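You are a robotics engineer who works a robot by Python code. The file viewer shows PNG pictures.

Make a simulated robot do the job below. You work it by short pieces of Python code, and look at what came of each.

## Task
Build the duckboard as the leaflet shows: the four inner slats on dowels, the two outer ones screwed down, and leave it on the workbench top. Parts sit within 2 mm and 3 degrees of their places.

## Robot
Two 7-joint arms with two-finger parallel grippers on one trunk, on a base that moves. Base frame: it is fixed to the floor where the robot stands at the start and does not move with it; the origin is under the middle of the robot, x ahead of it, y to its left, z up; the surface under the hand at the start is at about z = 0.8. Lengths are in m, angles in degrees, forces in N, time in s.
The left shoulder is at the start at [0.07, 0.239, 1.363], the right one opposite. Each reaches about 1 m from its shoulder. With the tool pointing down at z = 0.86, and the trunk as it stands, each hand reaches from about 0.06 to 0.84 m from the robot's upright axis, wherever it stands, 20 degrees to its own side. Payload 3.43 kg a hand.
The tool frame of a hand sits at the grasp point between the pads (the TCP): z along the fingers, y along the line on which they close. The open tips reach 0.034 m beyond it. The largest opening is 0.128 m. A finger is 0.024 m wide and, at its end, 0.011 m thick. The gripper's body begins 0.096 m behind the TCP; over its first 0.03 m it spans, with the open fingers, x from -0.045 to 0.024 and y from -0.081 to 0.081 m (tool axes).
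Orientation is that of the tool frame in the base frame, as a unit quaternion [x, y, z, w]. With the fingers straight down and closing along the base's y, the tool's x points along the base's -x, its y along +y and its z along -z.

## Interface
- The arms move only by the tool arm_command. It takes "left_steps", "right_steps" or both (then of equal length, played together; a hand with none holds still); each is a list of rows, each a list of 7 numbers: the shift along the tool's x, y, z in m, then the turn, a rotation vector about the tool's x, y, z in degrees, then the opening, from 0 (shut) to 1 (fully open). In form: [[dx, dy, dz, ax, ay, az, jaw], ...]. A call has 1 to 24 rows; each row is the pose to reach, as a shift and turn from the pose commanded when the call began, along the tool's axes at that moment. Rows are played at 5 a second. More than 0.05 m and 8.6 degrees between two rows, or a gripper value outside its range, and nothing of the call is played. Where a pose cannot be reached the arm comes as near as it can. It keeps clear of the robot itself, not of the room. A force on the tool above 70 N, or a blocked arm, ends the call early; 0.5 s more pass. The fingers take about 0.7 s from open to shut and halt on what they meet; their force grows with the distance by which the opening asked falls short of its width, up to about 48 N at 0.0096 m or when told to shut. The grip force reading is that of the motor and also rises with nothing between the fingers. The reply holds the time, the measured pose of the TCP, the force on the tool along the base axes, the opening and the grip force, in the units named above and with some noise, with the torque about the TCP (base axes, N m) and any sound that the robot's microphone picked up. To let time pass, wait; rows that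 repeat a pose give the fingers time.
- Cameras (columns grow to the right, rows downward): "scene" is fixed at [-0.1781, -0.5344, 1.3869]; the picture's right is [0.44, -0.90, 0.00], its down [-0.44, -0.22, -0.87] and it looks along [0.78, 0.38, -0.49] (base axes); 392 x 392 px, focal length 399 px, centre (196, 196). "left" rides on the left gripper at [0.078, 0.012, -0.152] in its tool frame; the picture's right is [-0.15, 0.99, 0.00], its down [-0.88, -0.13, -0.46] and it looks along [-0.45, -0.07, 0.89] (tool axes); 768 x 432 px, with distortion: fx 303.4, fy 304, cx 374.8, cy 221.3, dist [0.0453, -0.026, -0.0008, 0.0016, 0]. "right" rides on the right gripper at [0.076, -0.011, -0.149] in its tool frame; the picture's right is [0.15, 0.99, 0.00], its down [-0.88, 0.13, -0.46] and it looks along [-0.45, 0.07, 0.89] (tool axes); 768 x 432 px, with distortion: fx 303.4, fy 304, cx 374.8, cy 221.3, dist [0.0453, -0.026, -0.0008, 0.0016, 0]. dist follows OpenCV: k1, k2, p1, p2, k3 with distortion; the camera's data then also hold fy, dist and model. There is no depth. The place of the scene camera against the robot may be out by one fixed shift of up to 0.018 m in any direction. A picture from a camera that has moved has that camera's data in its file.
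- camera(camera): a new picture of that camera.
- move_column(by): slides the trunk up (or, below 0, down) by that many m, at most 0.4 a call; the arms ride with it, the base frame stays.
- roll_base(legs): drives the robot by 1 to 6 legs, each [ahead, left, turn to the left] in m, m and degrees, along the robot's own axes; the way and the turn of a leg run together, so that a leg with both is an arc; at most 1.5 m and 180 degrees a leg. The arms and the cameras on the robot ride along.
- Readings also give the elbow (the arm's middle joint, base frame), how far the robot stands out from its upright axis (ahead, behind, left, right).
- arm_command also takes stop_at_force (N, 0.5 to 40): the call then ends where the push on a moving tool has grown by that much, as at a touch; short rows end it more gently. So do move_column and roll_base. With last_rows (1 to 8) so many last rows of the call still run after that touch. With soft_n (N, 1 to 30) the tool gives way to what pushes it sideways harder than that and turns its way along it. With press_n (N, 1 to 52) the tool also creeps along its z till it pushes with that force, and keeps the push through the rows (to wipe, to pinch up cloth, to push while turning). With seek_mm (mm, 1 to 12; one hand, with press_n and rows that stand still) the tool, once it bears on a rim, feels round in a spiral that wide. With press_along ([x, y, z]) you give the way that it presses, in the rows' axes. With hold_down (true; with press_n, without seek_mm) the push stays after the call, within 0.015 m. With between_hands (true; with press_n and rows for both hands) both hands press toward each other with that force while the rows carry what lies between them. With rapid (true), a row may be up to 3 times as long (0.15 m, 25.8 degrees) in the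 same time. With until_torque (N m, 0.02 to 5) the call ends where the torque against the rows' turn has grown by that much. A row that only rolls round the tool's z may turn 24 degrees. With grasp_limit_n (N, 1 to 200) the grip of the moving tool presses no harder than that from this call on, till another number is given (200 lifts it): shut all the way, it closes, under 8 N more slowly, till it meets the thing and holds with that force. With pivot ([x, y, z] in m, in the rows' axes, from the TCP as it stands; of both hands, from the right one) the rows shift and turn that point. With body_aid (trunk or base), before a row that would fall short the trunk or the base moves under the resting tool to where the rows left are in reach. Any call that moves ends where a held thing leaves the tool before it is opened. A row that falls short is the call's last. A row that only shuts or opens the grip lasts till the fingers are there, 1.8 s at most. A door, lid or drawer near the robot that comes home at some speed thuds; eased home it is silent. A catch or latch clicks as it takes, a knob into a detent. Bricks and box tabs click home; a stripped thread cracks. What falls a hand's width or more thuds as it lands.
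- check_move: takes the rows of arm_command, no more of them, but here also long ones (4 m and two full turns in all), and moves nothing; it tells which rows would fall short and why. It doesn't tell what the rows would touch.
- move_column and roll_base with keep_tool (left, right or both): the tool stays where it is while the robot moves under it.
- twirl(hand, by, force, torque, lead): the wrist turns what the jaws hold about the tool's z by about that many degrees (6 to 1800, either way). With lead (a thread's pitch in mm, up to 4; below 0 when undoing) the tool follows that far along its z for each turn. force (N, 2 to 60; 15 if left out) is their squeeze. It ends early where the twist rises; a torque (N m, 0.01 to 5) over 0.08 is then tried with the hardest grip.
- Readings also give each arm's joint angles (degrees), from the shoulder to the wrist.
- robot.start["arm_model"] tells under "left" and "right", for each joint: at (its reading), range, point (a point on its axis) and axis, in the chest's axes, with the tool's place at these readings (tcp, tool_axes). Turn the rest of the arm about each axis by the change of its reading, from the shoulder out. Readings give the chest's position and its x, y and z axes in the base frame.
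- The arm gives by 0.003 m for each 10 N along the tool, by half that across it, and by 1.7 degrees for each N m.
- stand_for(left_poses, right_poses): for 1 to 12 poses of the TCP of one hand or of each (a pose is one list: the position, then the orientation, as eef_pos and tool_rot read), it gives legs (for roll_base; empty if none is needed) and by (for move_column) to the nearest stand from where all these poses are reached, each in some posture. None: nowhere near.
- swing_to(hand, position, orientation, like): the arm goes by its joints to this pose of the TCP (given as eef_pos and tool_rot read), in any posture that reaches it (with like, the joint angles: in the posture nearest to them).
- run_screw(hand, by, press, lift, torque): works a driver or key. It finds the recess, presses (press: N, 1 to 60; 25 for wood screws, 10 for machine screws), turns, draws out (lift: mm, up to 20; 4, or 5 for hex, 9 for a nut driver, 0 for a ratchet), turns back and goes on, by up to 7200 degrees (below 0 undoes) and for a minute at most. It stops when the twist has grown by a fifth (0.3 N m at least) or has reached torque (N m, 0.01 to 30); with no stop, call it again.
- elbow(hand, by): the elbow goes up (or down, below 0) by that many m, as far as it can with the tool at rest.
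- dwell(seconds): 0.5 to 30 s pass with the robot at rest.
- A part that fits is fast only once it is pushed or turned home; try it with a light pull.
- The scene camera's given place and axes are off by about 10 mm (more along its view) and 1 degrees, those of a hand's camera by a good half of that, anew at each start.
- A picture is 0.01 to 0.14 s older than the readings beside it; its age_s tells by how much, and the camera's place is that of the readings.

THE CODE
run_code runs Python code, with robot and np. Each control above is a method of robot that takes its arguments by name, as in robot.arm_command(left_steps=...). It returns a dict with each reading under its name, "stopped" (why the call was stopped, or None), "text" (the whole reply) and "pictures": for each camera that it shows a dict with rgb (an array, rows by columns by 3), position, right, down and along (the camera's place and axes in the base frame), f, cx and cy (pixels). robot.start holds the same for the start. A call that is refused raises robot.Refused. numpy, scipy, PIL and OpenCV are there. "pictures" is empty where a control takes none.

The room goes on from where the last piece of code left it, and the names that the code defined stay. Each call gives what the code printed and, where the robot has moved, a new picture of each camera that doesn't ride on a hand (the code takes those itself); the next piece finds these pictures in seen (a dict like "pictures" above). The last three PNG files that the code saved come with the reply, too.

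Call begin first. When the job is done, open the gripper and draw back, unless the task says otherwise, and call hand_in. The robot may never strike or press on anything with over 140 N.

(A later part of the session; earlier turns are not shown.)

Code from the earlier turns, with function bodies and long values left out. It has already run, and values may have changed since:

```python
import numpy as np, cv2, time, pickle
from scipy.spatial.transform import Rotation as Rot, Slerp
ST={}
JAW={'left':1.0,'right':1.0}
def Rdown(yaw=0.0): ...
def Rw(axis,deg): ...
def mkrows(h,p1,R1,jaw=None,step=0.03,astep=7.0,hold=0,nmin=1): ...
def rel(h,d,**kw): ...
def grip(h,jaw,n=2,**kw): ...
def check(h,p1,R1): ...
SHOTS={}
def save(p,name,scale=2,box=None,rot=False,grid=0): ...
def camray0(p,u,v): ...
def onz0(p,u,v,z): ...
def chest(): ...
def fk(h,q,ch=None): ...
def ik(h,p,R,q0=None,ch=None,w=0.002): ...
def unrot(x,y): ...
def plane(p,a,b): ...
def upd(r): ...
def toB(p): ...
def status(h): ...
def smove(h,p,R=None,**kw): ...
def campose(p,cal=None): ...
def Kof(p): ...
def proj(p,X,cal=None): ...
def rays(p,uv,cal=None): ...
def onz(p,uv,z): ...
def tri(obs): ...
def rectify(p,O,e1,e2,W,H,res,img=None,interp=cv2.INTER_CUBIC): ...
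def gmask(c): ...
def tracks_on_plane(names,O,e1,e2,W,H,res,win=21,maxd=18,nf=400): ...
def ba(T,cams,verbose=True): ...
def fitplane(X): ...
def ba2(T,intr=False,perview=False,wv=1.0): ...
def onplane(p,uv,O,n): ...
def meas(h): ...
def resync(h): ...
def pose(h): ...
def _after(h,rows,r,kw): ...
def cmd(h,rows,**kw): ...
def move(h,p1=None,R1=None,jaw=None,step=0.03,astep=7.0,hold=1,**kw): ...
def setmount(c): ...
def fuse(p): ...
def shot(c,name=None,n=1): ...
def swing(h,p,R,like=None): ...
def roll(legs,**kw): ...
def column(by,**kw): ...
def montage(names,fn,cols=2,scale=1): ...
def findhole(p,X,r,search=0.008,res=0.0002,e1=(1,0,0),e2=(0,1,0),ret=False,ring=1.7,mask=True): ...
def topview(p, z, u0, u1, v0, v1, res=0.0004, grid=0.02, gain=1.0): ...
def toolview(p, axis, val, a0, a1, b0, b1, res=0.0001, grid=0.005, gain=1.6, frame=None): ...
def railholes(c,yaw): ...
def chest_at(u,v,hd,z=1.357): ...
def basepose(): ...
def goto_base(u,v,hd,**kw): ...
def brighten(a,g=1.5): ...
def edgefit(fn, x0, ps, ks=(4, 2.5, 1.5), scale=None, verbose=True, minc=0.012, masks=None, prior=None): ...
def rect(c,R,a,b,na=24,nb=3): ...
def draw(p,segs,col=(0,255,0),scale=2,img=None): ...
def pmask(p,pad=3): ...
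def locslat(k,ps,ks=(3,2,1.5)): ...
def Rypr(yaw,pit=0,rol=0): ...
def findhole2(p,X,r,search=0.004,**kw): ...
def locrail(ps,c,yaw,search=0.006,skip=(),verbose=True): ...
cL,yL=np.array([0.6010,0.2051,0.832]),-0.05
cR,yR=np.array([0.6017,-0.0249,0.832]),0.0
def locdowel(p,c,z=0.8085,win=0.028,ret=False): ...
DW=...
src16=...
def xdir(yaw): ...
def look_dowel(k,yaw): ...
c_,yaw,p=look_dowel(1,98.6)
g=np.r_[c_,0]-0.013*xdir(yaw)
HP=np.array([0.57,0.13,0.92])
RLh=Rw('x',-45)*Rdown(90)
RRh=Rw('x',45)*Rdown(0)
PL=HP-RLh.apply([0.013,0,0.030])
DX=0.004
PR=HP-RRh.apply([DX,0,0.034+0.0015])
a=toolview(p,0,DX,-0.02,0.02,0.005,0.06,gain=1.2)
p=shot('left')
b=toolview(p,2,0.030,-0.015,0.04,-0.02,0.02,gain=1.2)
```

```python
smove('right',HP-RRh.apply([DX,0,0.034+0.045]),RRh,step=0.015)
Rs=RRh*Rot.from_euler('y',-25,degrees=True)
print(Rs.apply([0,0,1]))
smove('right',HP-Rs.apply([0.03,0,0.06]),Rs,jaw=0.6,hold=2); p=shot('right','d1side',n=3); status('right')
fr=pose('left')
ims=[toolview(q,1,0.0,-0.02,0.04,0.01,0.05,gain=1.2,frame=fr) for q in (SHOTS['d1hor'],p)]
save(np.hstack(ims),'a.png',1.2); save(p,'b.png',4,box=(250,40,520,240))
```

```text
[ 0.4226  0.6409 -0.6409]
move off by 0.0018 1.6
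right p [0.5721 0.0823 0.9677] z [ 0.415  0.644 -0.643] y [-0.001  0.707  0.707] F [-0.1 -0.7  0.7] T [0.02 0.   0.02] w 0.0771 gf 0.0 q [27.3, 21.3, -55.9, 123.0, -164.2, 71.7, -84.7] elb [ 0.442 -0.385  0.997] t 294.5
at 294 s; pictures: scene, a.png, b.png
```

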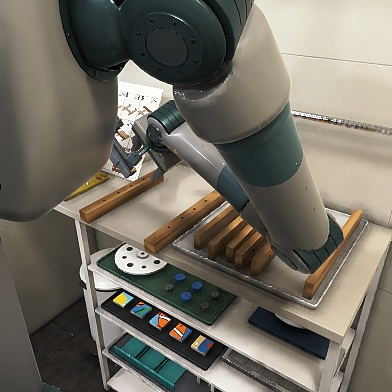

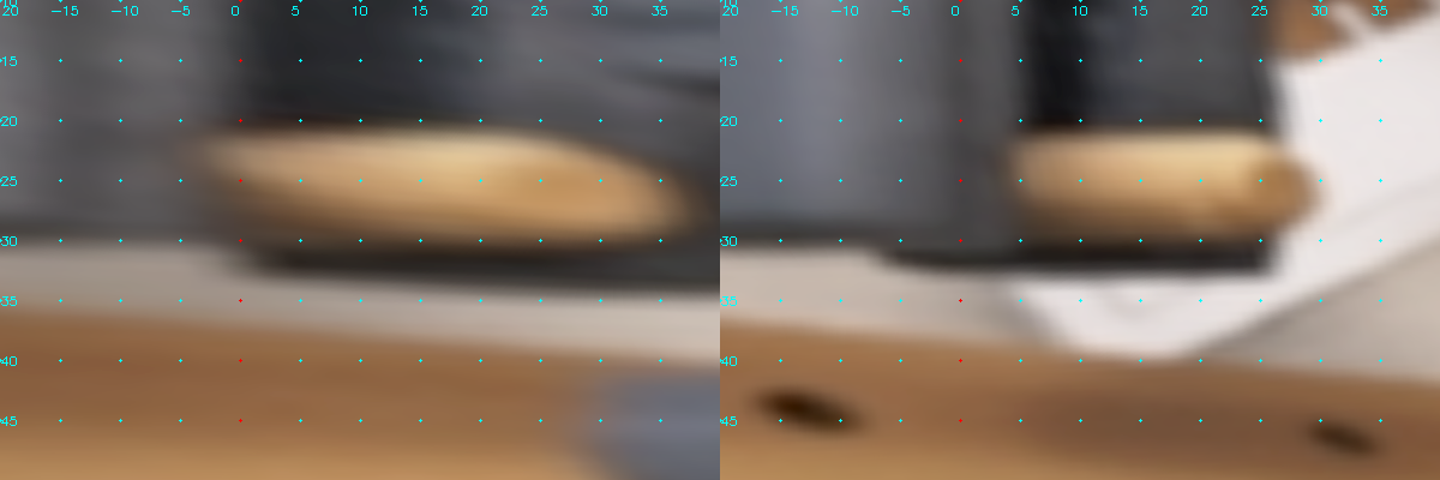

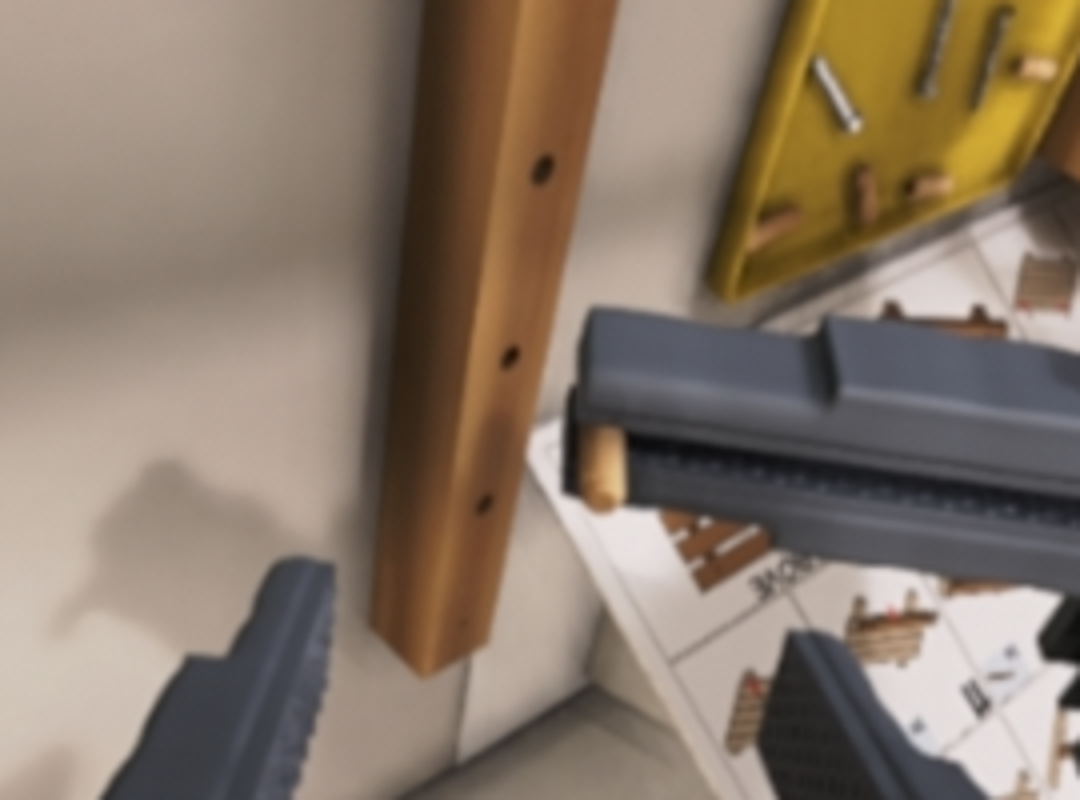

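```python
src17=r'''
def smove(h,p,R=None,**kw):
    if R is None: R=pose(h)[1]
    q,e,ea,pts=ik(h,np.array(p,float),R)
    if h=='left' and pts[3][1]>0.555: raise Exception('elbow near wall %s'%pts[3])
    if pts[3][2]<1.02: raise Exception('elbow low %s'%pts[3])
    t=check(h,p,R)
    if 'every row is in reach' not in t: raise Exception(t)
    r=move(h,p,R,**kw)
    if r['stopped'] and not kw.get('stop_at_force'): raise Exception(r['stopped'])
    e=ST[h+'_elbow']
    if e[2]<1.05 or (h=='left' and e[1]>0.545) or e[0]>0.72: print('!! elbow',h,e)
    return r
def dowel_depth(p,x0=0.010,x1=0.022):
    P,R=pose('left'); E=R.as_matrix(); res=0.0001
    im,_=rectify(p,P+E@[x0,0,0.015],E[:,0],E[:,2],int((x1-x0)/res),250,res)
    f=im.astype(float); s=((f[...,0]-f[...,2])/(f[...,0]+f[...,2]+10)).mean(1)
    j=s.argmax(); th=(s[j]+min(s[:j+1].min(),s[j:].min()))/2; a=j; b=j
    while a>0 and s[a]>th: a-=1
    while b<249 and s[b]>th: b+=1
    return 0.015+(a+b)/2*res,(b-a)*res
'''
open('lib17.py','w').write(src17); exec(src17)
print(dowel_depth(SHOTS['d1hor']),dowel_depth(SHOTS['d1side']),dowel_depth(SHOTS['d1hor2'],0.014,0.024))
move('right',HP-RRh.apply([DX,0,0.034+0.045]),RRh,jaw=0.16,hold=2); status('right')
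p=shot('right'); zd,wd=dowel_depth(p); print(zd,wd)
```

```text
(np.float64(0.0388), np.float64(0.0022)) (np.float64(0.0258), np.float64(0.010400000000000001)) (np.float64(0.025750000000000002), np.float64(0.0109))
right p [0.5742 0.0738 0.976 ] z [-0.005  0.707 -0.707] y [0.    0.707 0.707] F [ 0.  -0.9  0. ] T [-0.02 -0.02  0.  ] w 0.0199 gf 0.1 q [37.2, 27.4, -54.2, 114.2, -123.7, 65.4, -99.5] elb [ 0.499 -0.414  1.05 ] t 295.9
0.0387 0.0024000000000000002
at 296 s; pictures: scene
```

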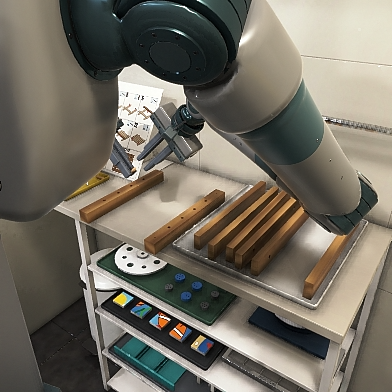

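```python
src18=r'''
def dowel_depth(p,x0=0.008,x1=0.020):
    P,R=pose('left'); E=R.as_matrix(); res=0.0001
    im,_=rectify(p,P+E@[x0,0,0.015],E[:,0],E[:,2],int((x1-x0)/res),200,res)
    f=im.astype(float); s=((f[...,0]-f[...,2])/(f[...,0]+f[...,2]+60)).mean(1)
    j=s[:170].argmax(); th=s[j]*0.5; a=j; b=j
    while a>0 and s[a]>th: a-=1
    while b<199 and s[b]>th: b+=1
    return 0.015+(a+b)/2*res,(b-a)*res
def elbow(h,by):
    r=upd(robot.elbow(hand=h,by=by)); print('elbow',r['stopped'],ST[h+'_elbow']); 
    if r['stopped']: resync(h)
    return r
'''
open('lib18.py','w').write(src18); exec(src18)
elbow('right',0.12)
p=shot('right'); zd,wd=dowel_depth(p); print(zd,wd,dowel_depth(SHOTS['d1hor']))
assert 0.007<wd<0.012
P,R=pose('left'); Dc=P+R.apply([0.013,0,zd])
r=smove('right',Dc-RRh.apply([DX,0,0.0355]),RRh,step=0.008,stop_at_force=3); status('right')
p=shot('right','d1hor2'); a=toolview(p,0,DX,-0.02,0.02,0.005,0.06,gain=1.2)
grip('right',0.0,n=3,grasp_limit_n=40); status('right'); status('left')
grip('left',0.2,n=3); status('right')
smove('left',pose('left')[0]+RLh.apply([-0.012,0,-0.05]),RLh,step=0.012)
p=shot('right','d1r'); b=toolview(p,0,DX,-0.02,0.02,0.005,0.06,gain=1.2); status('right')
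p=shot('left','d1l'); c_=toolview(p,1,0,-0.025,0.025,0.005,0.06,gain=1.2,frame=pose('right'))
save(np.hstack([a,b,c_]),'a.png',1)
```

```text
elbow None [ 0.5741 -0.4329  1.1594]
0.0263 0.01 (np.float64(0.025849999999999998), np.float64(0.010100000000000001))
right p [0.5732 0.1088 0.9486] z [-0.005  0.707 -0.707] y [0.    0.707 0.707] F [ 0.2  0.  -0.2] T [-0.    0.07  0.  ] w 0.0199 gf 0.1 q [57.0, 29.2, -84.4, 108.3, -124.8, 43.6, -83.4] elb [ 0.578 -0.394  1.142] t 300.8
right p [0.5732 0.1088 0.9486] z [-0.005  0.707 -0.707] y [0.    0.707 0.707] F [-0.7 -1.2  0. ] T [-0.09 -0.    0.02] w 0.0061 gf 41.6 q [57.1, 29.1, -84.5, 108.2, -124.6, 43.9, -83.4] elb [ 0.577 -0.393  1.145] t 302.5
left p [0.5692 0.1613 0.9326] z [ 0.002 -0.709 -0.706] y [-1.    -0.002 -0.   ] F [ 0.7  0.7 -0.3] T [ 0.01 -0.01  0.01] w 0.0065 gf 27.1 q [54.6, 41.4, -73.6, 90.4, 107.2, -63.4, 106.3] elb [0.262 0.471 1.164] t 302.5
right p [0.5732 0.1088 0.9486] z [-0.005  0.707 -0.707] y [0.    0.707 0.707] F [ 0.   0.  -0.2] T [-0.02 -0.02  0.03] w 0.0061 gf 41.3 q [57.0, 29.1, -84.4, 108.3, -124.7, 43.8, -83.3] elb [ 0.575 -0.396  1.143] t 304.3
right p [0.5732 0.1088 0.9486] z [-0.005  0.707 -0.707] y [0.    0.707 0.707] F [ 0.  -0.7  0.3] T [ 0.04 -0.04 -0.02] w 0.0061 gf 41.8 q [57.0, 29.1, -84.4, 108.3, -124.7, 43.8, -83.3] elb [ 0.575 -0.396  1.143] t 306.5
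at 307 s; pictures: scene, a.png
```

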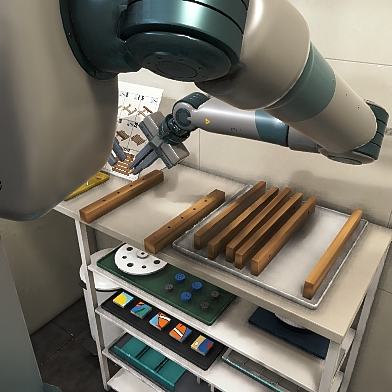

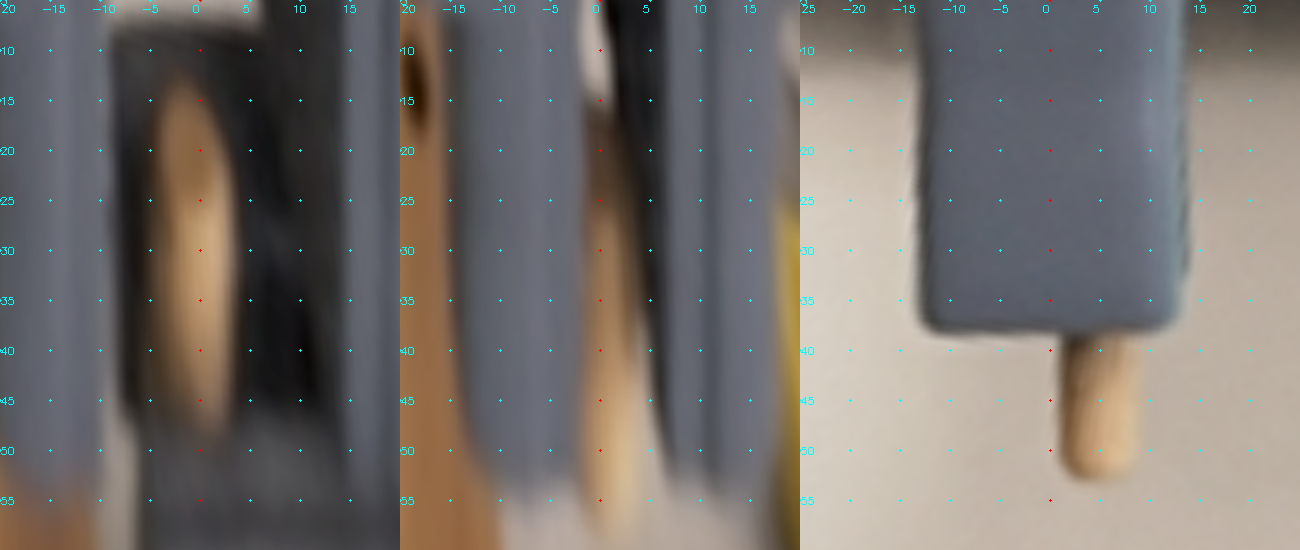

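```python
smove('left',[0.56,0.33,0.96],Rypr(90,0,0)); smove('left',[0.55,0.43,0.95],Rypr(90,0,0))
D=np.array([0.0048,0,0.0515])
H=railholes(cL,yL)[1]
smove('right',H+[0.04,-0.035,0.075],Rdown(0),hold=2); p=shot('right'); c2,y2=locrail([p],cL,yL); print('hole',railholes(c2,y2)[1],H)
smove('right',H+[0,0,0.008]-Rdown(0).apply(D),Rdown(0),step=0.015,hold=2); status('right')
p=shot('right','ins0'); save(p,'a.png',6,box=(320,130,470,230))
```

```text
rail [ 0.6016  0.2053 -0.1358] holes [0 1] rms mm 0.02
hole [0.5212 0.2055 0.832 ] [0.5206 0.2052 0.832 ]
right p [0.5253 0.2052 0.8912] z [-0.002  0.    -1.   ] y [-0.001  1.     0.   ] F [-0.7 -0.2  0.3] T [-0.01  0.01  0.  ] w 0.0061 gf 41.5 q [68.3, -6.4, -96.3, 75.4, -109.9, 81.0, -78.8] elb [ 0.559 -0.129  1.192] t 314.4
at 315 s; pictures: scene, a.png
```

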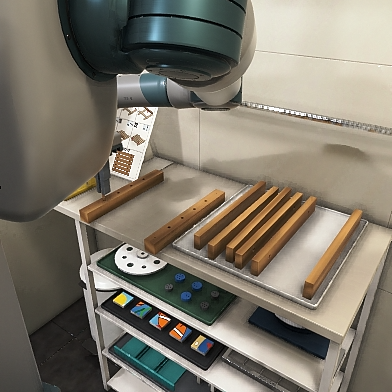

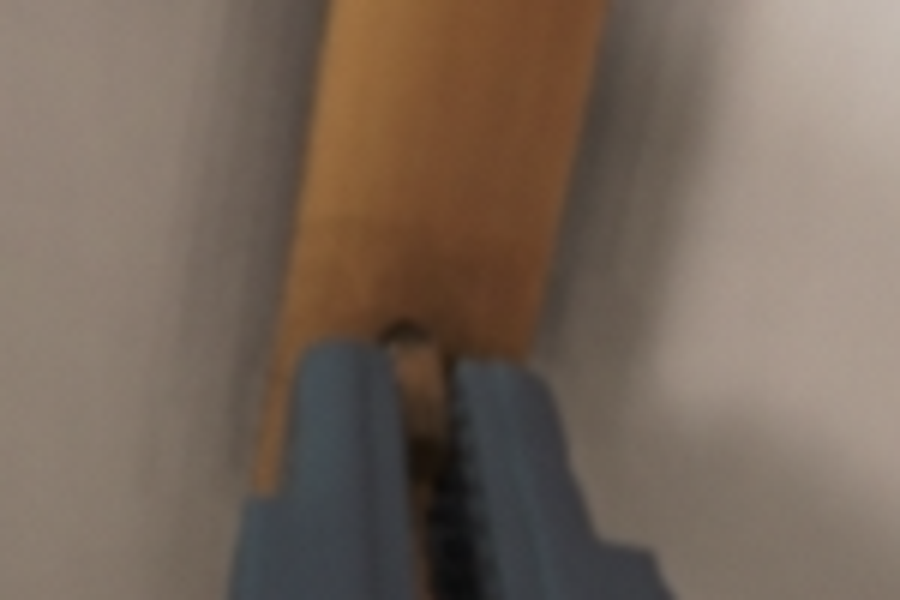

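```python
r=smove('right',H+[0,0,-0.015]-Rdown(0).apply(D),Rdown(0),step=0.002,stop_at_force=12); status('right')
print(r['text'][-500:])
p=shot('right','ins1'); save(p,'a.png',6,box=(320,130,470,230)); status('right')
```

```text
STOPPED right stopped in row 13 (right hand): the force on the tool changed by as much as was asked; the commanded pose now lies on the row's line, as far along as the tool got
right p [0.5257 0.2063 0.8756] z [-0.006 -0.002 -1.   ] y [-0.003  1.    -0.002] F [-0.2  0.2  0.2] T [ 0.01 -0.02  0.02] w 0.0061 gf 41.5 q [67.4, -6.8, -97.2, 73.6, -110.6, 79.8, -79.6] elb [ 0.558 -0.126  1.183] t 318.1
joints allow a turn about the tool's z of: [270.0, -90.0]
trunk travel left (down, up): [-0.831, 0.109]
robot x, y, heading: [0.0517, -0.1223, 8.3]
stands out: [0.688, 0.299, 0.639, 0.303]
chest position: [0.0571, -0.1175, 1.3492]
chest axes: [[0.9901, 0.1402, -0.0044], [-0.1402, 0.9901, -0.0022], [0.0041, 0.0028, 1.0]]
stops so far: 2
stopped in row 13 (right hand): the force on the tool changed by as much as was asked; the commanded pose now lies on the row's line, as far along as the tool got
right p [0.5257 0.2063 0.8756] z [-0.006 -0.002 -1.   ] y [-0.003  1.    -0.002] F [-0.7  0.3  0.1] T [0.03 0.01 0.02] w 0.0061 gf 41.3 q [67.4, -6.8, -97.2, 73.6, -110.6, 79.8, -79.6] elb [ 0.554 -0.127  1.184] t 318.6
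at 319 s; pictures: scene, a.png
```

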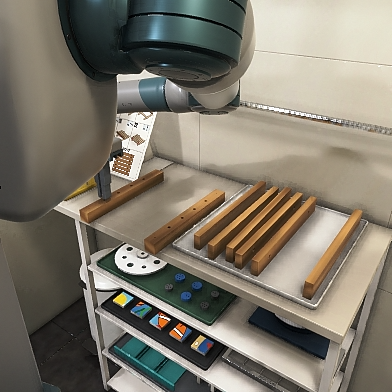

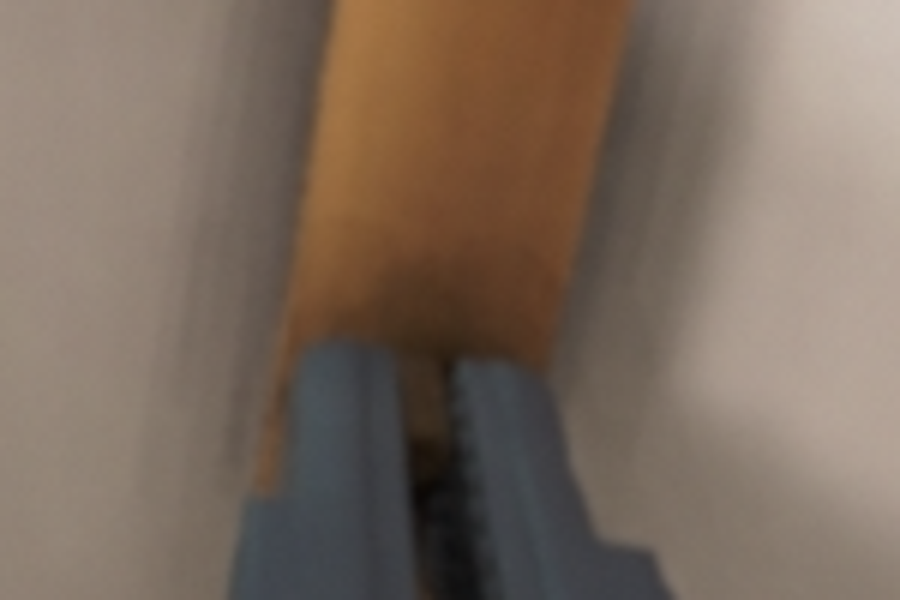

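```python
for i in range(5):
    r=cmd('right',[[0,0,0.0015,0,0,0,0],[0,0,0.003,0,0,0,0],[0,0,0.003,0,0,0,0],[0,0,0.003,0,0,0,0]]); print(meas('right')[0],np.round(ST['right_wrist_force'],1),ST['right_width'])
    if ST['right_wrist_force'][2]>30 or meas('right')[0][2]<0.869: break
```

```text
[0.5258 0.2065 0.8756] [-1.3 -1.1  5.5] 0.0061
[0.5258 0.2065 0.8756] [-1.3 -2.1 10.8] 0.0061
[0.5263 0.2051 0.8738] [-1.4 -5.7 15.8] 0.0061
[0.5254 0.2061 0.8722] [-3.1 -4.2 17.9] 0.0061
[0.5248 0.2059 0.8721] [-1.9 -5.  21.5] 0.0061
at 323 s; pictures: scene
```

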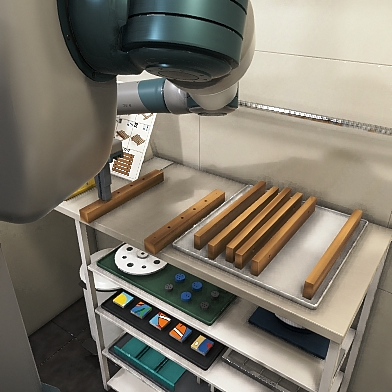

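```python
r=cmd('right',[[0,0,0,0,0,0,0]]*10,press_n=32); print(r['text']); status('right')
```

```text
clock: 325.2
left_eef_pos: [0.6102, 0.3382, 0.9524]
left_tool_rot: [-0.647, 0.762, 0.0, 0.001]
left_wrist_force: [0.1, -0.1, -0.1]
left_mean force: [0.07, 0.08, 0.15]
left_wrist_torque: [0.02, 0.0, 0.02]
left_width: 0.0253
left_gripper_force: 0.1
left_joint angles: [71.4, 52.7, -86.8, 91.4, 78.2, -78.7, 112.3]
left_elbow: [0.311, 0.4826, 1.2631]
right_eef_pos: [0.5516, 0.12, 0.8659]
right_tool_rot: [0.076, 0.997, 0.0, -0.004]
right_wrist_force: [-2.7, -7.4, 32.7]
right_mean force: [-3.08, -6.07, 28.16]
right_wrist_torque: [-0.15, 0.2, 0.03]
right_width: 0.0061
right_gripper_force: 41.1
right_joint angles: [66.6, -7.5, -97.6, 71.2, -110.6, 78.8, -81.1]
right_elbow: [0.5223, -0.2072, 1.1793]
right joints allow a turn about the tool's z of: [270.0, -90.0]
trunk travel left (down, up): [-0.831, 0.109]
robot x, y, heading: [0.0517, -0.1223, 8.3]
stands out: [0.686, 0.299, 0.636, 0.306]
chest position: [0.0541, -0.1217, 1.3503]
chest axes: [[0.9901, 0.1401, -0.0013], [-0.1401, 0.9901, -0.0005], [0.0012, 0.0007, 1.0]]
stops so far: 2
right p [0.526  0.2048 0.8659] z [-0.008 -0.001 -1.   ] y [-0.005  1.    -0.001] F [-1.5 -7.7 32.7] T [-0.18  0.17  0.03] w 0.0061 gf 41.1 q [66.6, -7.5, -97.6, 71.2, -110.6, 78.8, -81.1] elb [ 0.548 -0.123  1.179] t 325.2
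at 325 s; pictures: scene
```

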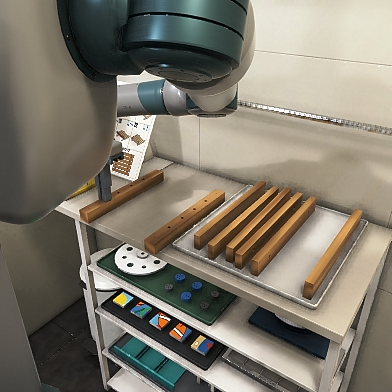

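```python
upd(robot.dwell(seconds=0.5)); status('right')
src19=r'''
def unload(h,thr=2.0):
    for i in range(8):
        F=np.array(ST[h+'_wrist_force']); 
        if F[2]<thr: break
        R=pose(h)[1]; d=R.inv().apply([0,0,max(0.001,F[2]*0.00045)])
        cmd(h,[list(d/2)+[0,0,0,JAW[h]],list(d)+[0,0,0,JAW[h]],list(d)+[0,0,0,JAW[h]]])
    resync(h)
'''
open('lib19.py','w').write(src19); exec(src19)
unload('right'); status('right')
grip('right',0.2,n=3); status('right')
smove('right',pose('right')[0]+[0,0,0.035],Rdown(0),step=0.01,hold=2); p=shot('right','d1in'); status('right')
save(p,'a.png',5,box=(300,80,500,240))
c2,y2=locrail([p],cL,yL,skip=(1,))
```

```text
right p [0.526  0.2048 0.8659] z [-0.008 -0.001 -1.   ] y [-0.005  1.    -0.001] F [-2.  -7.9 31.2] T [-0.16  0.15  0.03] w 0.0061 gf 41.3 q [66.6, -7.5, -97.6, 71.2, -110.6, 78.8, -81.1] elb [ 0.548 -0.123  1.179] t 325.7
right p [0.526  0.205  0.8659] z [-0.004 -0.002 -1.   ] y [-0.005  1.    -0.002] F [0.2 0.9 0.6] T [0.06 0.06 0.03] w 0.0061 gf 41.6 q [66.8, -7.0, -97.7, 72.5, -110.8, 78.9, -80.2] elb [ 0.548 -0.126  1.179] t 326.6
right p [0.526  0.205  0.8659] z [-0.004 -0.002 -1.   ] y [-0.005  1.    -0.002] F [-1.7  1.3  2.2] T [ 0.06 -0.01  0.03] w 0.0252 gf 0.4 q [66.7, -7.0, -97.7, 72.5, -110.8, 78.9, -80.2] elb [ 0.548 -0.126  1.179] t 327.6
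right p [0.5256 0.2045 0.9008] z [ 0.002  0.001 -1.   ] y [0.001 1.    0.001] F [-0.5 -0.2 -0.2] T [0.01 0.01 0.  ] w 0.0252 gf 0.1 q [69.5, -6.2, -96.4, 76.5, -109.4, 81.4, -77.6] elb [ 0.56  -0.129  1.199] t 329.5
Traceback (most recent call last):
  File "code57", line 17, in <module>
    c2,y2=locrail([p],cL,yL,skip=(1,))
          ~~~~~~~^^^^^^^^^^^^^^^^^^^^^
Exception: rail not found [0]
at 330 s; pictures: scene, a.png
```

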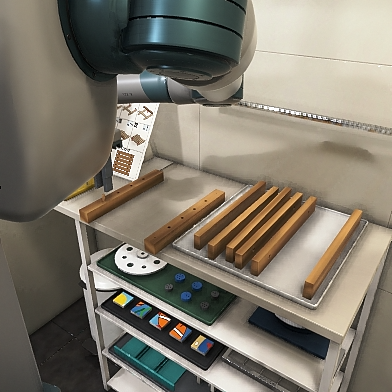

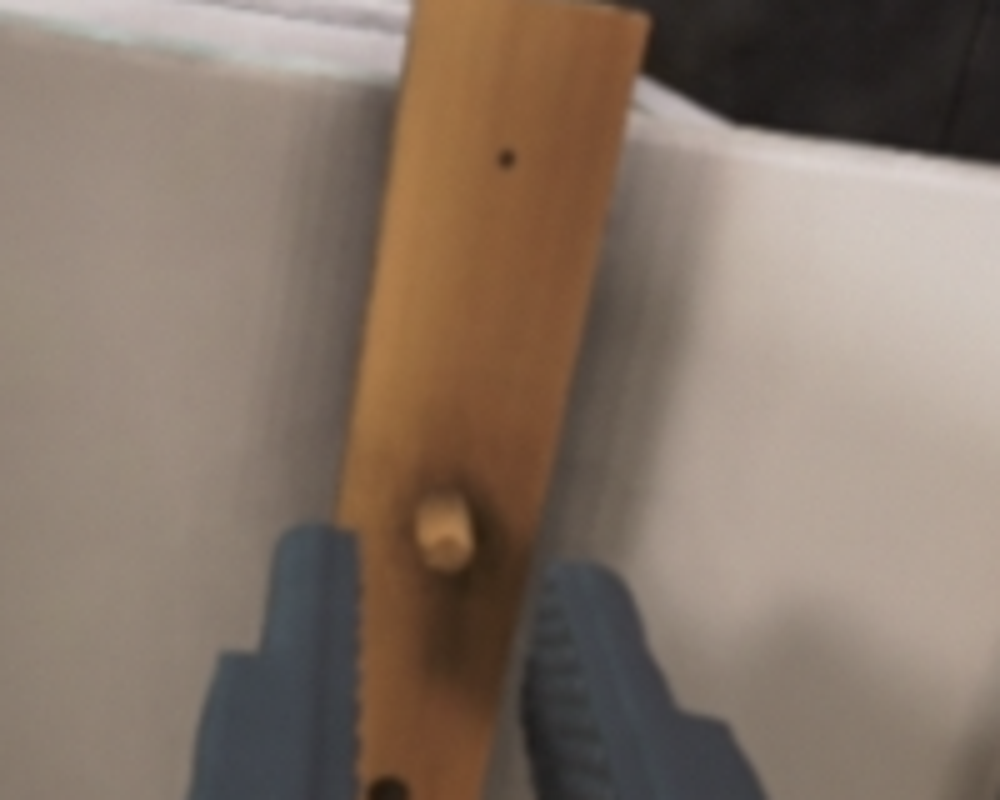

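```python
grip('right',0.0,n=3,grasp_limit_n=200)
smove('right',H+[0,0,0.034+0.020],Rdown(0),step=0.01)
r=smove('right',H+[0,0,0.034+0.004],Rdown(0),step=0.0015,stop_at_force=3); status('right'); print('top',meas('right')[0][2]-0.866)
for i in range(2):
    r=cmd('right',[[0,0,0,0,0,0,0]]*10,press_n=45); status('right'); print('top',meas('right')[0][2]-0.866)
unload('right'); status('right')
smove('right',H+[0.07,-0.04,0.085],Rdown(0),step=0.015,hold=2); p=shot('right'); save(p,'a.png',2)
c2,y2=locrail([p],cL,yL,skip=(1,))
```

```text
STOPPED right stopped in row 4 (right hand): the force on the tool changed by as much as was asked; the commanded pose now lies on the row's line, as far along as the tool got
right p [0.5213 0.206  0.8851] z [ 0.002  0.002 -1.   ] y [-0.001  1.     0.002] F [-1.2 -0.3  0.6] T [-0.04  0.03  0.01] w 0.0 gf 35.1 q [68.3, -6.7, -97.3, 75.3, -110.2, 80.2, -77.8] elb [ 0.558 -0.129  1.19 ] t 332.6
top 0.019100000000000006
right p [0.5198 0.207  0.8754] z [ 0.004  0.002 -1.   ] y [0.001 1.    0.002] F [-0.5 -6.3 43.4] T [-0.18  0.03  0.  ] w 0.0 gf 35.5 q [67.5, -7.3, -97.8, 73.2, -110.6, 79.3, -78.9] elb [ 0.553 -0.124  1.185] t 334.9
top 0.009399999999999964
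right p [0.5198 0.207  0.8752] z [ 0.004  0.    -1.   ] y [0.001 1.    0.   ] F [-1.1 -7.1 44.2] T [-0.23  0.02  0.02] w 0.0 gf 34.8 q [67.5, -7.3, -97.9, 73.1, -110.6, 79.2, -78.9] elb [ 0.553 -0.124  1.185] t 337.1
top 0.009199999999999986
right p [0.52   0.2052 0.878 ] z [ 0.002  0.002 -1.   ] y [0.001 1.    0.002] F [-0.7  0.4 -0.7] T [-0.01 -0.02  0.01] w 0.0 gf 35.4 q [67.8, -6.9, -97.9, 74.6, -110.5, 79.5, -78.0] elb [ 0.554 -0.126  1.187] t 338.6
move off by 0.0046 0.5
rail [ 0.6016  0.206  -0.1767] holes [0 2] rms mm 0.09
at 341 s; pictures: scene, a.png
```

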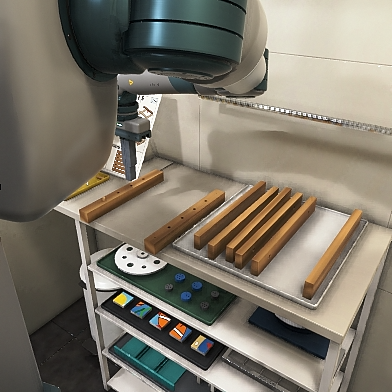

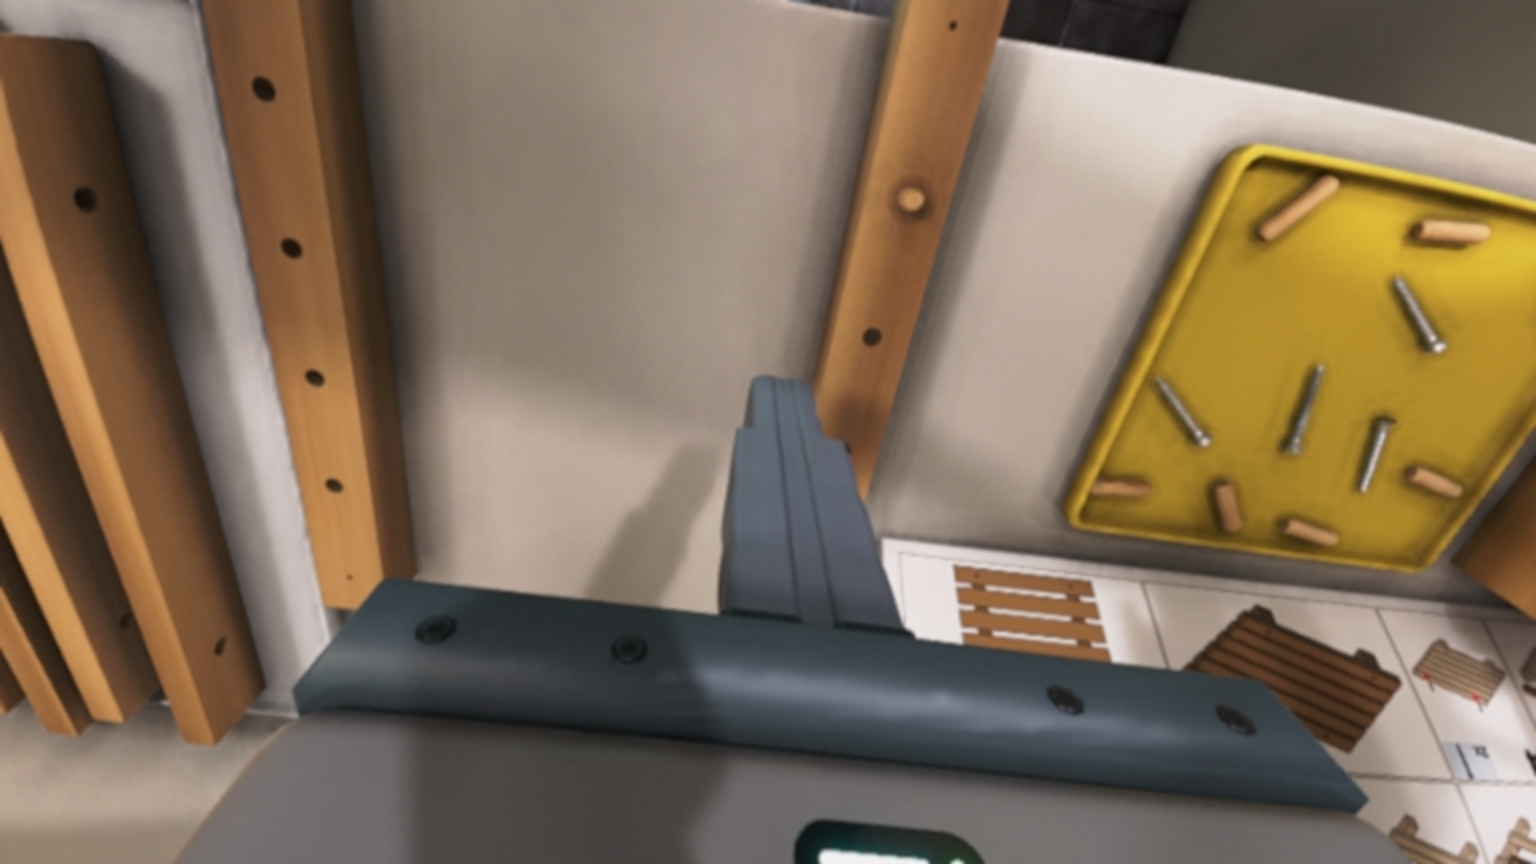

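```python
src20=r'''
RIM=(0.4875,0.660,0.3355,0.5285)
def segdist(P,a,b):
    d=b-a; t=np.clip((P-a)@d/(d@d),0,1); return np.linalg.norm(P-a-t[:,None]*d,axis=1)
def items(skip=None):
    out=[]
    for k,d in DW.items():
        if ('d',k)==skip: continue
        e=xdir(d[2])[:2]; out.append((np.array(d[:2])-0.012*e,np.array(d[:2])+0.012*e,0.0045))
    for k,s in SC.items():
        if ('s',k)==skip: continue
        out.append((np.array(s[0]),np.array(s[1]),0.003)); out.append((np.array(s[0]),np.array(s[0])+1e-4,0.0045))
    return out
def clearance(g,yaw,w,skip=None):
    ex=xdir(yaw)[:2]; ey=np.array([ex[1],-ex[0]])
    P=np.array([np.array(g[:2])+x*ex+s*y*ey for s in(-1,1) for x in np.linspace(-0.012,0.012,9) for y in np.linspace(w/2,w/2+0.011,5)])
    c=min(P[:,0].min()-RIM[0],RIM[1]-P[:,0].max(),P[:,1].min()-RIM[2],RIM[3]-P[:,1].max())
    for a,b,r in items(skip): c=min(c,segdist(P,a,b).min()-r)
    return c
def plan_dowel(k,w=0.015):
    d=DW[k]; yaw=d[2] if d[2]<125 else d[2]-180; best=[]
    for s in(1,-1):
        for off in(0.013,0.012,0.011):
            best.append((min(clearance(np.array(d[:2])-s*off*xdir(yaw)[:2],yaw,w,('d',k)),0.003)+off*0.1+s*0.0001,s,off))
    _,s,off=max(best); return yaw,s,off,clearance(np.array(d[:2])-s*off*xdir(yaw)[:2],yaw,w,('d',k))
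def look_dowel(k,yaw):
    c=np.array(DW[k][:2]); e=xdir(yaw)
    smove('left',np.r_[c-0.02*e[:2],0.875],Rdown(yaw),jaw=0.4,hold=2)
    p=shot('left'); d=locdowel(p,c,z=0.809); print('dowel',k,d)
    if d is None: save(p,'a.png',2); raise Exception('no dowel')
    DW[k]=d[:3]; return p
def pick_dowel(k):
    yaw,s,off,cl=plan_dowel(k)
    smove('left',np.r_[DW[k][:2],0.93]-[0.02,0.02,0],Rdown(yaw))
    look_dowel(k,yaw); yaw,s,off,cl=plan_dowel(k); print('plan',yaw,s,off,cl)
    if cl<0.001: raise Exception('no room')
    g=np.r_[DW[k][:2],0]-s*off*xdir(yaw)
    smove('left',g+[0,0,0.854],Rdown(yaw),jaw=0.015/0.128,step=0.012,hold=2)
    r=smove('left',g+[0,0,0.8402],Rdown(yaw),step=0.003,stop_at_force=3)
    if meas('left')[0][2]>0.8425: status('left'); raise Exception('landed on something')
    grip('left',0.0,n=3,grasp_limit_n=25)
    rel('left',[0,0,0.07],step=0.015); w=ST['left_width']; print('held',w)
    if not 0.005<w<0.009: raise Exception('not held')
    del DW[k]
    p=shot('left','held'); a=toolview(p,2,0.026,-0.035,0.035,-0.02,0.02,gain=1.2)
    return s,off,a
def present(s,off,zd=0.026):
    R=Rw('x',-45)*Rdown(90*s)
    smove('left',[0.56,0.30,0.94],Rdown(45*s)); 
    smove('left',HP-R.apply([s*off,0,zd]),R,hold=2)
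def handover(s,off,DX=0.004):
    P,R=pose('left'); Dc=P+R.apply([s*0.013,0,0.026])
    smove('right',Dc-RRh.apply([DX,0,0.034+0.045]),RRh,jaw=0.16,hold=2)
    p=shot('right','ho0'); zd,wd=dowel_depth(p,*sorted([s*0.008,s*0.019])); print('depth',zd,wd)
    a=toolview(p,1,0.0,-0.04,0.04,0.01,0.045,gain=1.2,frame=(P,R))
    if not(0.007<wd<0.0125): save(a,'a.png',1); raise Exception('depth unclear')
    Dc=P+R.apply([s*0.013,0,zd])
    r=smove('right',Dc-RRh.apply([DX,0,0.0355]),RRh,step=0.008,stop_at_force=3)
    if r['stopped']: raise Exception('touch in hand-over')
    grip('right',0.0,n=3,grasp_limit_n=40)
    if not 0.005<ST['right_width']<0.009: raise Exception('right empty')
    grip('left',0.2,n=3)
    smove('left',P+R.apply([-s*0.012,0,-0.05]),R,step=0.012)
    p=shot('left','ho1'); b=toolview(p,1,0,-0.025,0.025,0.025,0.06,gain=1.2,frame=pose('right'))
    Pr,Rr_=pose('right'); E=Rr_.as_matrix()
    im,_=rectify(p,Pr+E@[-0.012,0,0.040],E[:,0],E[:,2],300,200,0.0001); f=im.astype(float); m=(f[...,0]-f[...,2])/(f[...,0]+f[...,2]+60)
    prof=m[30:70].mean(0); j=prof.argmax(); th=(prof[j]+np.median(np.r_[prof[:40],prof[-30:]]))/2; idx=np.where(prof>th)[0]
    x=-0.012+(idx.min()+idx.max())/2*0.0001; print('dowel x in right',x,'width',(idx.max()-idx.min())*0.1)
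    return np.array([x,0,0.0355+off+0.015-0.013+0.001-2*(off-0.013)]),a,b
def park_left():
    yaw=Rot.from_matrix((pose('left')[1]*Rdown(0).inv()).as_matrix()).as_euler('zyx',degrees=True)
    s=1 if pose('left')[1].apply([0,1,0])[0]<0 else -1
    smove('left',[0.56,0.33,0.96],Rdown(60*s)); smove('left',[0.55,0.42,0.95],Rdown(30 if s>0 else 0))
def insert_dowel(H,D):
    smove('right',H+[0,0,0.008]-Rdown(0).apply(D),Rdown(0),step=0.015,hold=2)
    r=smove('right',H+[0,0,-0.012]-Rdown(0).apply(D),Rdown(0),step=0.002,stop_at_force=12)
    depth=H[2]-(meas('right')[0][2]-D[2]); print('depth',depth); status('right')
    if depth<0.004: raise Exception('not entered')
    unload('right'); grip('right',0.2,n=3)
    smove('right',H+[0,0,0.034+0.034],Rdown(0),step=0.01)
    grip('right',0.0,n=3,grasp_limit_n=200)
    r=smove('right',H+[0,0,0.034+0.012],Rdown(0),step=0.003,stop_at_force=3); print('top',meas('right')[0][2]-0.866)
    last=1
    for i in range(4):
        r=cmd('right',[[0,0,0,0,0,0,0]]*10,press_n=45); top=meas('right')[0][2]-0.866; print('top',round(top,4),np.round(ST['right_wrist_force'],1))
        if top<0.0103 and ST['right_wrist_force'][2]>40: break
    unload('right'); rel('right',[0,0,0.03],step=0.015,hold=2); resync('right')
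'''
open('lib20.py','w').write(src20); exec(src20)
DW={2:[0.5008,0.437,95.5],3:[0.5028,0.3672,144.5],4:[0.5146,0.5097,19.8],5:[0.6122,0.5064,76.2],6:[0.6505,0.4597,80],7:[0.6418,0.410,37.3],8:[0.6396,0.3507,95.6]}
SC={1:[(0.608,0.381),(0.5815,0.3475)],2:[(0.608,0.425),(0.564,0.4165)],3:[(0.5845,0.4605),(0.624,0.475)],4:[(0.5485,0.4625),(0.5225,0.427)]}
for k in DW: print(k,plan_dowel(k))
smove('right',[0.57,0.0,0.98],Rypr(0,0,20))
s,off,a=pick_dowel(7); save(a,'a.png',1)
```

```text
2 (95.5, -1, 0.013, np.float64(-0.005018983917272568))
3 (-35.5, 1, 0.011, np.float64(0.003282694929056529))
4 (19.8, -1, 0.011, np.float64(-0.0008069092104850961))
5 (76.2, -1, 0.011, np.float64(0.0017004477710993483))
6 (80, -1, 0.013, np.float64(-0.008545295253058804))
7 (37.3, -1, 0.013, np.float64(0.00778468807593935))
8 (95.6, 1, 0.013, np.float64(0.0020858760000953547))
dowel 7 [ 0.6407  0.411  37.4659  0.0314  0.0082]
plan 37.46586084519674 -1 0.013 0.008082258572300847
held 0.0067
at 353 s; pictures: scene, a.png
```

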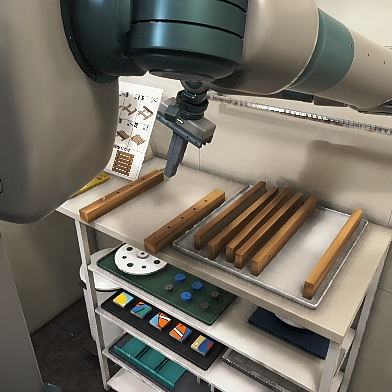

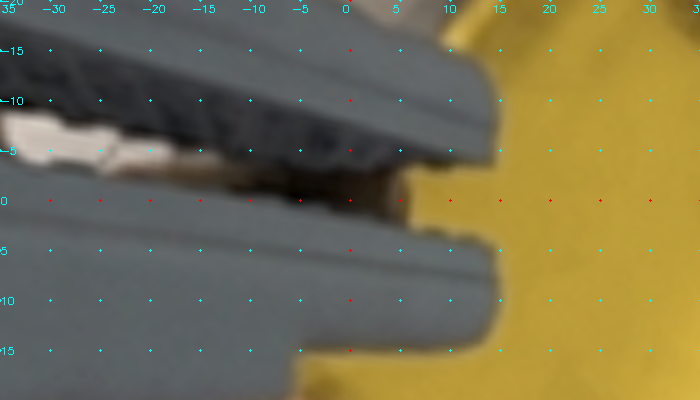

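```python
present(s,off); status('left')
D,a,b=handover(s,off); print(D); save(np.hstack([a,b]),'a.png',1)
```

```text
left p [0.5698 0.1577 0.9285] z [ 0.001 -0.708 -0.706] y [ 1.    -0.001  0.001] F [-0.3  0.1  0.4] T [0.03 0.01 0.01] w 0.0067 gf 23.1 q [59.1, 41.7, -81.5, 90.4, 111.0, -58.6, -75.2] elb [0.275 0.473 1.178] t 358.4
depth 0.029400000000000003 0.011000000000000001
dowel x in right 0.006000000000000002 width 23.8
[0.006  0.     0.0515]
at 367 s; pictures: scene, a.png
```

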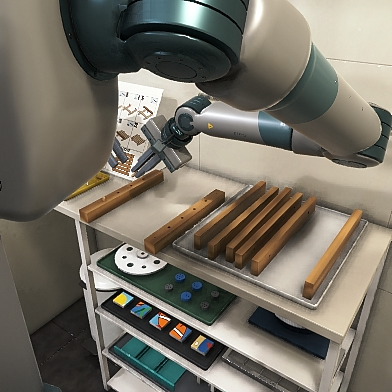

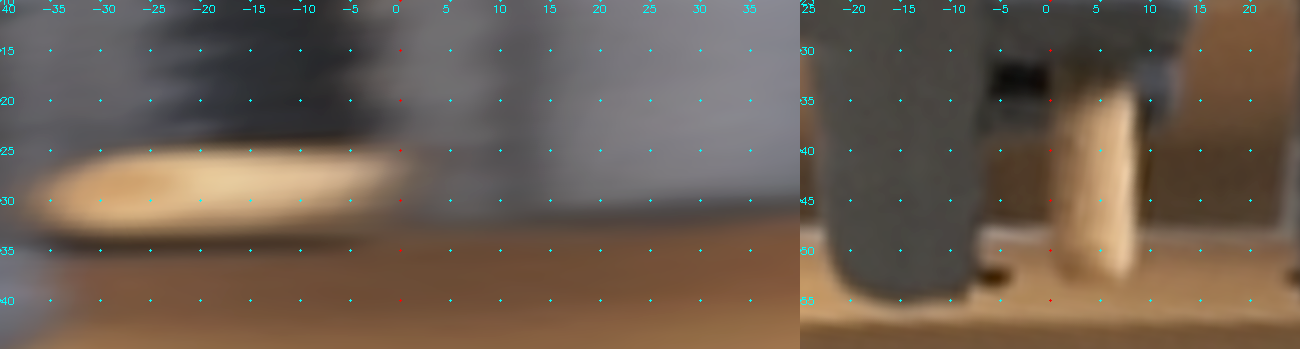

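```python
D=np.array([0.0045,0,0.0515])
park_left()
smove('right',[0.585,0.03,0.92],Rdown(0),hold=2); p=shot('right'); c2,y2=locrail([p],cR,yR); c3,y3=locrail([p],cL,yL,skip=(1,))
H=railholes(cR,yR)[1]; print(H,railholes(c2,y2)[1])
assert np.linalg.norm(H-railholes(c2,y2)[1])<0.0015
H=0.6*H+0.4*railholes(c2,y2)[1]
insert_dowel(H,D)
```

```text
rail [ 0.6022 -0.0248  0.1217] holes [2 3 4] rms mm 0.1
rail [ 0.6019  0.2068 -0.2248] holes [0 2 3 4] rms mm 0.26
[ 0.5213 -0.0249  0.832 ] [ 0.5218 -0.025   0.832 ]
STOPPED right stopped in row 11 (right hand): the force on the tool changed by as much as was asked; the commanded pose now lies on the row's line, as far along as the tool got
depth 0.005299999999999971
right p [ 0.5263 -0.0259  0.8782] z [ 0.002  0.    -1.   ] y [0.001 1.    0.   ] F [-0.6 -0.1  0.7] T [0.04 0.07 0.  ] w 0.0061 gf 45.3 q [66.3, 23.8, -99.6, 111.7, -117.9, 81.1, -70.9] elb [ 0.604 -0.347  1.183] t 380.0
STOPPED right stopped in row 7 (right hand): the force on the tool changed by as much as was asked; the commanded pose now lies on the row's line, as far along as the tool got
top 0.022700000000000053
top 0.01 [-2.3 -7.8 43. ]
at 389 s; pictures: scene
```

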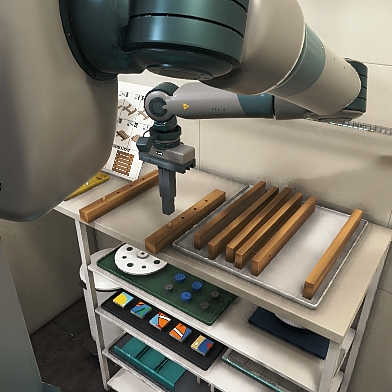

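```python
src21=r'''
def survey(h='right',views=None,skip=(),tag='sv'):
    global cL,yL,cR,yR
    views=views or [([0.585,0.085,0.93],0,0),([0.62,0.08,0.92],0,10),([0.53,0.09,0.92],0,-12)]
    ps=[];out=[]
    for i,(P,yaw,pit) in enumerate(views):
        smove(h,P,Rypr(yaw,pit),hold=2); p=shot(h,tag+str(i),n=2); ps.append(p)
        try:
            a=locrail([p],cL,yL,skip=skip,verbose=False); b=locrail([p],cR,yR,skip=skip,verbose=False); print(a[0][:2],round(a[1],2),b[0][:2],round(b[1],2),((a[0]-b[0])[:2]*1000).round(2))
        except Exception as e: print(e)
    cL,yL=locrail(ps,cL,yL,skip=skip); cR,yR=locrail(ps,cR,yR,skip=skip)
    d=railholes(cL,yL)-railholes(cR,yR); print('spacing',(np.linalg.norm(d,axis=1)*1000).round(2),'skew',np.degrees(np.arctan2(-d[:,0],d[:,1])).round(2))
    return ps
def Rypr(yaw,pit=0,rol=0): return Rw('z',yaw)*Rw('y',pit)*Rw('x',rol)*Rdown(0)
'''
open('lib21.py','w').write(src21); exec(src21)
ps=survey(skip=(1,)); save(ps[0],'a.png',2,rot=True)
```

```text
[0.6016 0.2058] -0.14 [ 0.6034 -0.0263] 0.21 [ -1.78 232.08]
[0.6016 0.2051] -0.19 [ 0.6031 -0.0264] 0.14 [ -1.48 231.47]
[0.6024 0.2067] -0.08 [ 0.604  -0.0257] 0.14 [ -1.53 232.44]
rail [ 0.6018  0.2058 -0.1396] holes [0 2 3 4 0 2 3 4 0 2 3 4] rms mm 0.6
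rail [ 0.6035 -0.0261  0.0413] holes [2 3 4 2 3 4 0 2 3 4] rms mm 0.37
spacing [232.31 232.14 231.97 231.81 231.64 231.47] skew [0.41 0.41 0.42 0.42 0.42 0.42]
at 395 s; pictures: scene, a.png
```

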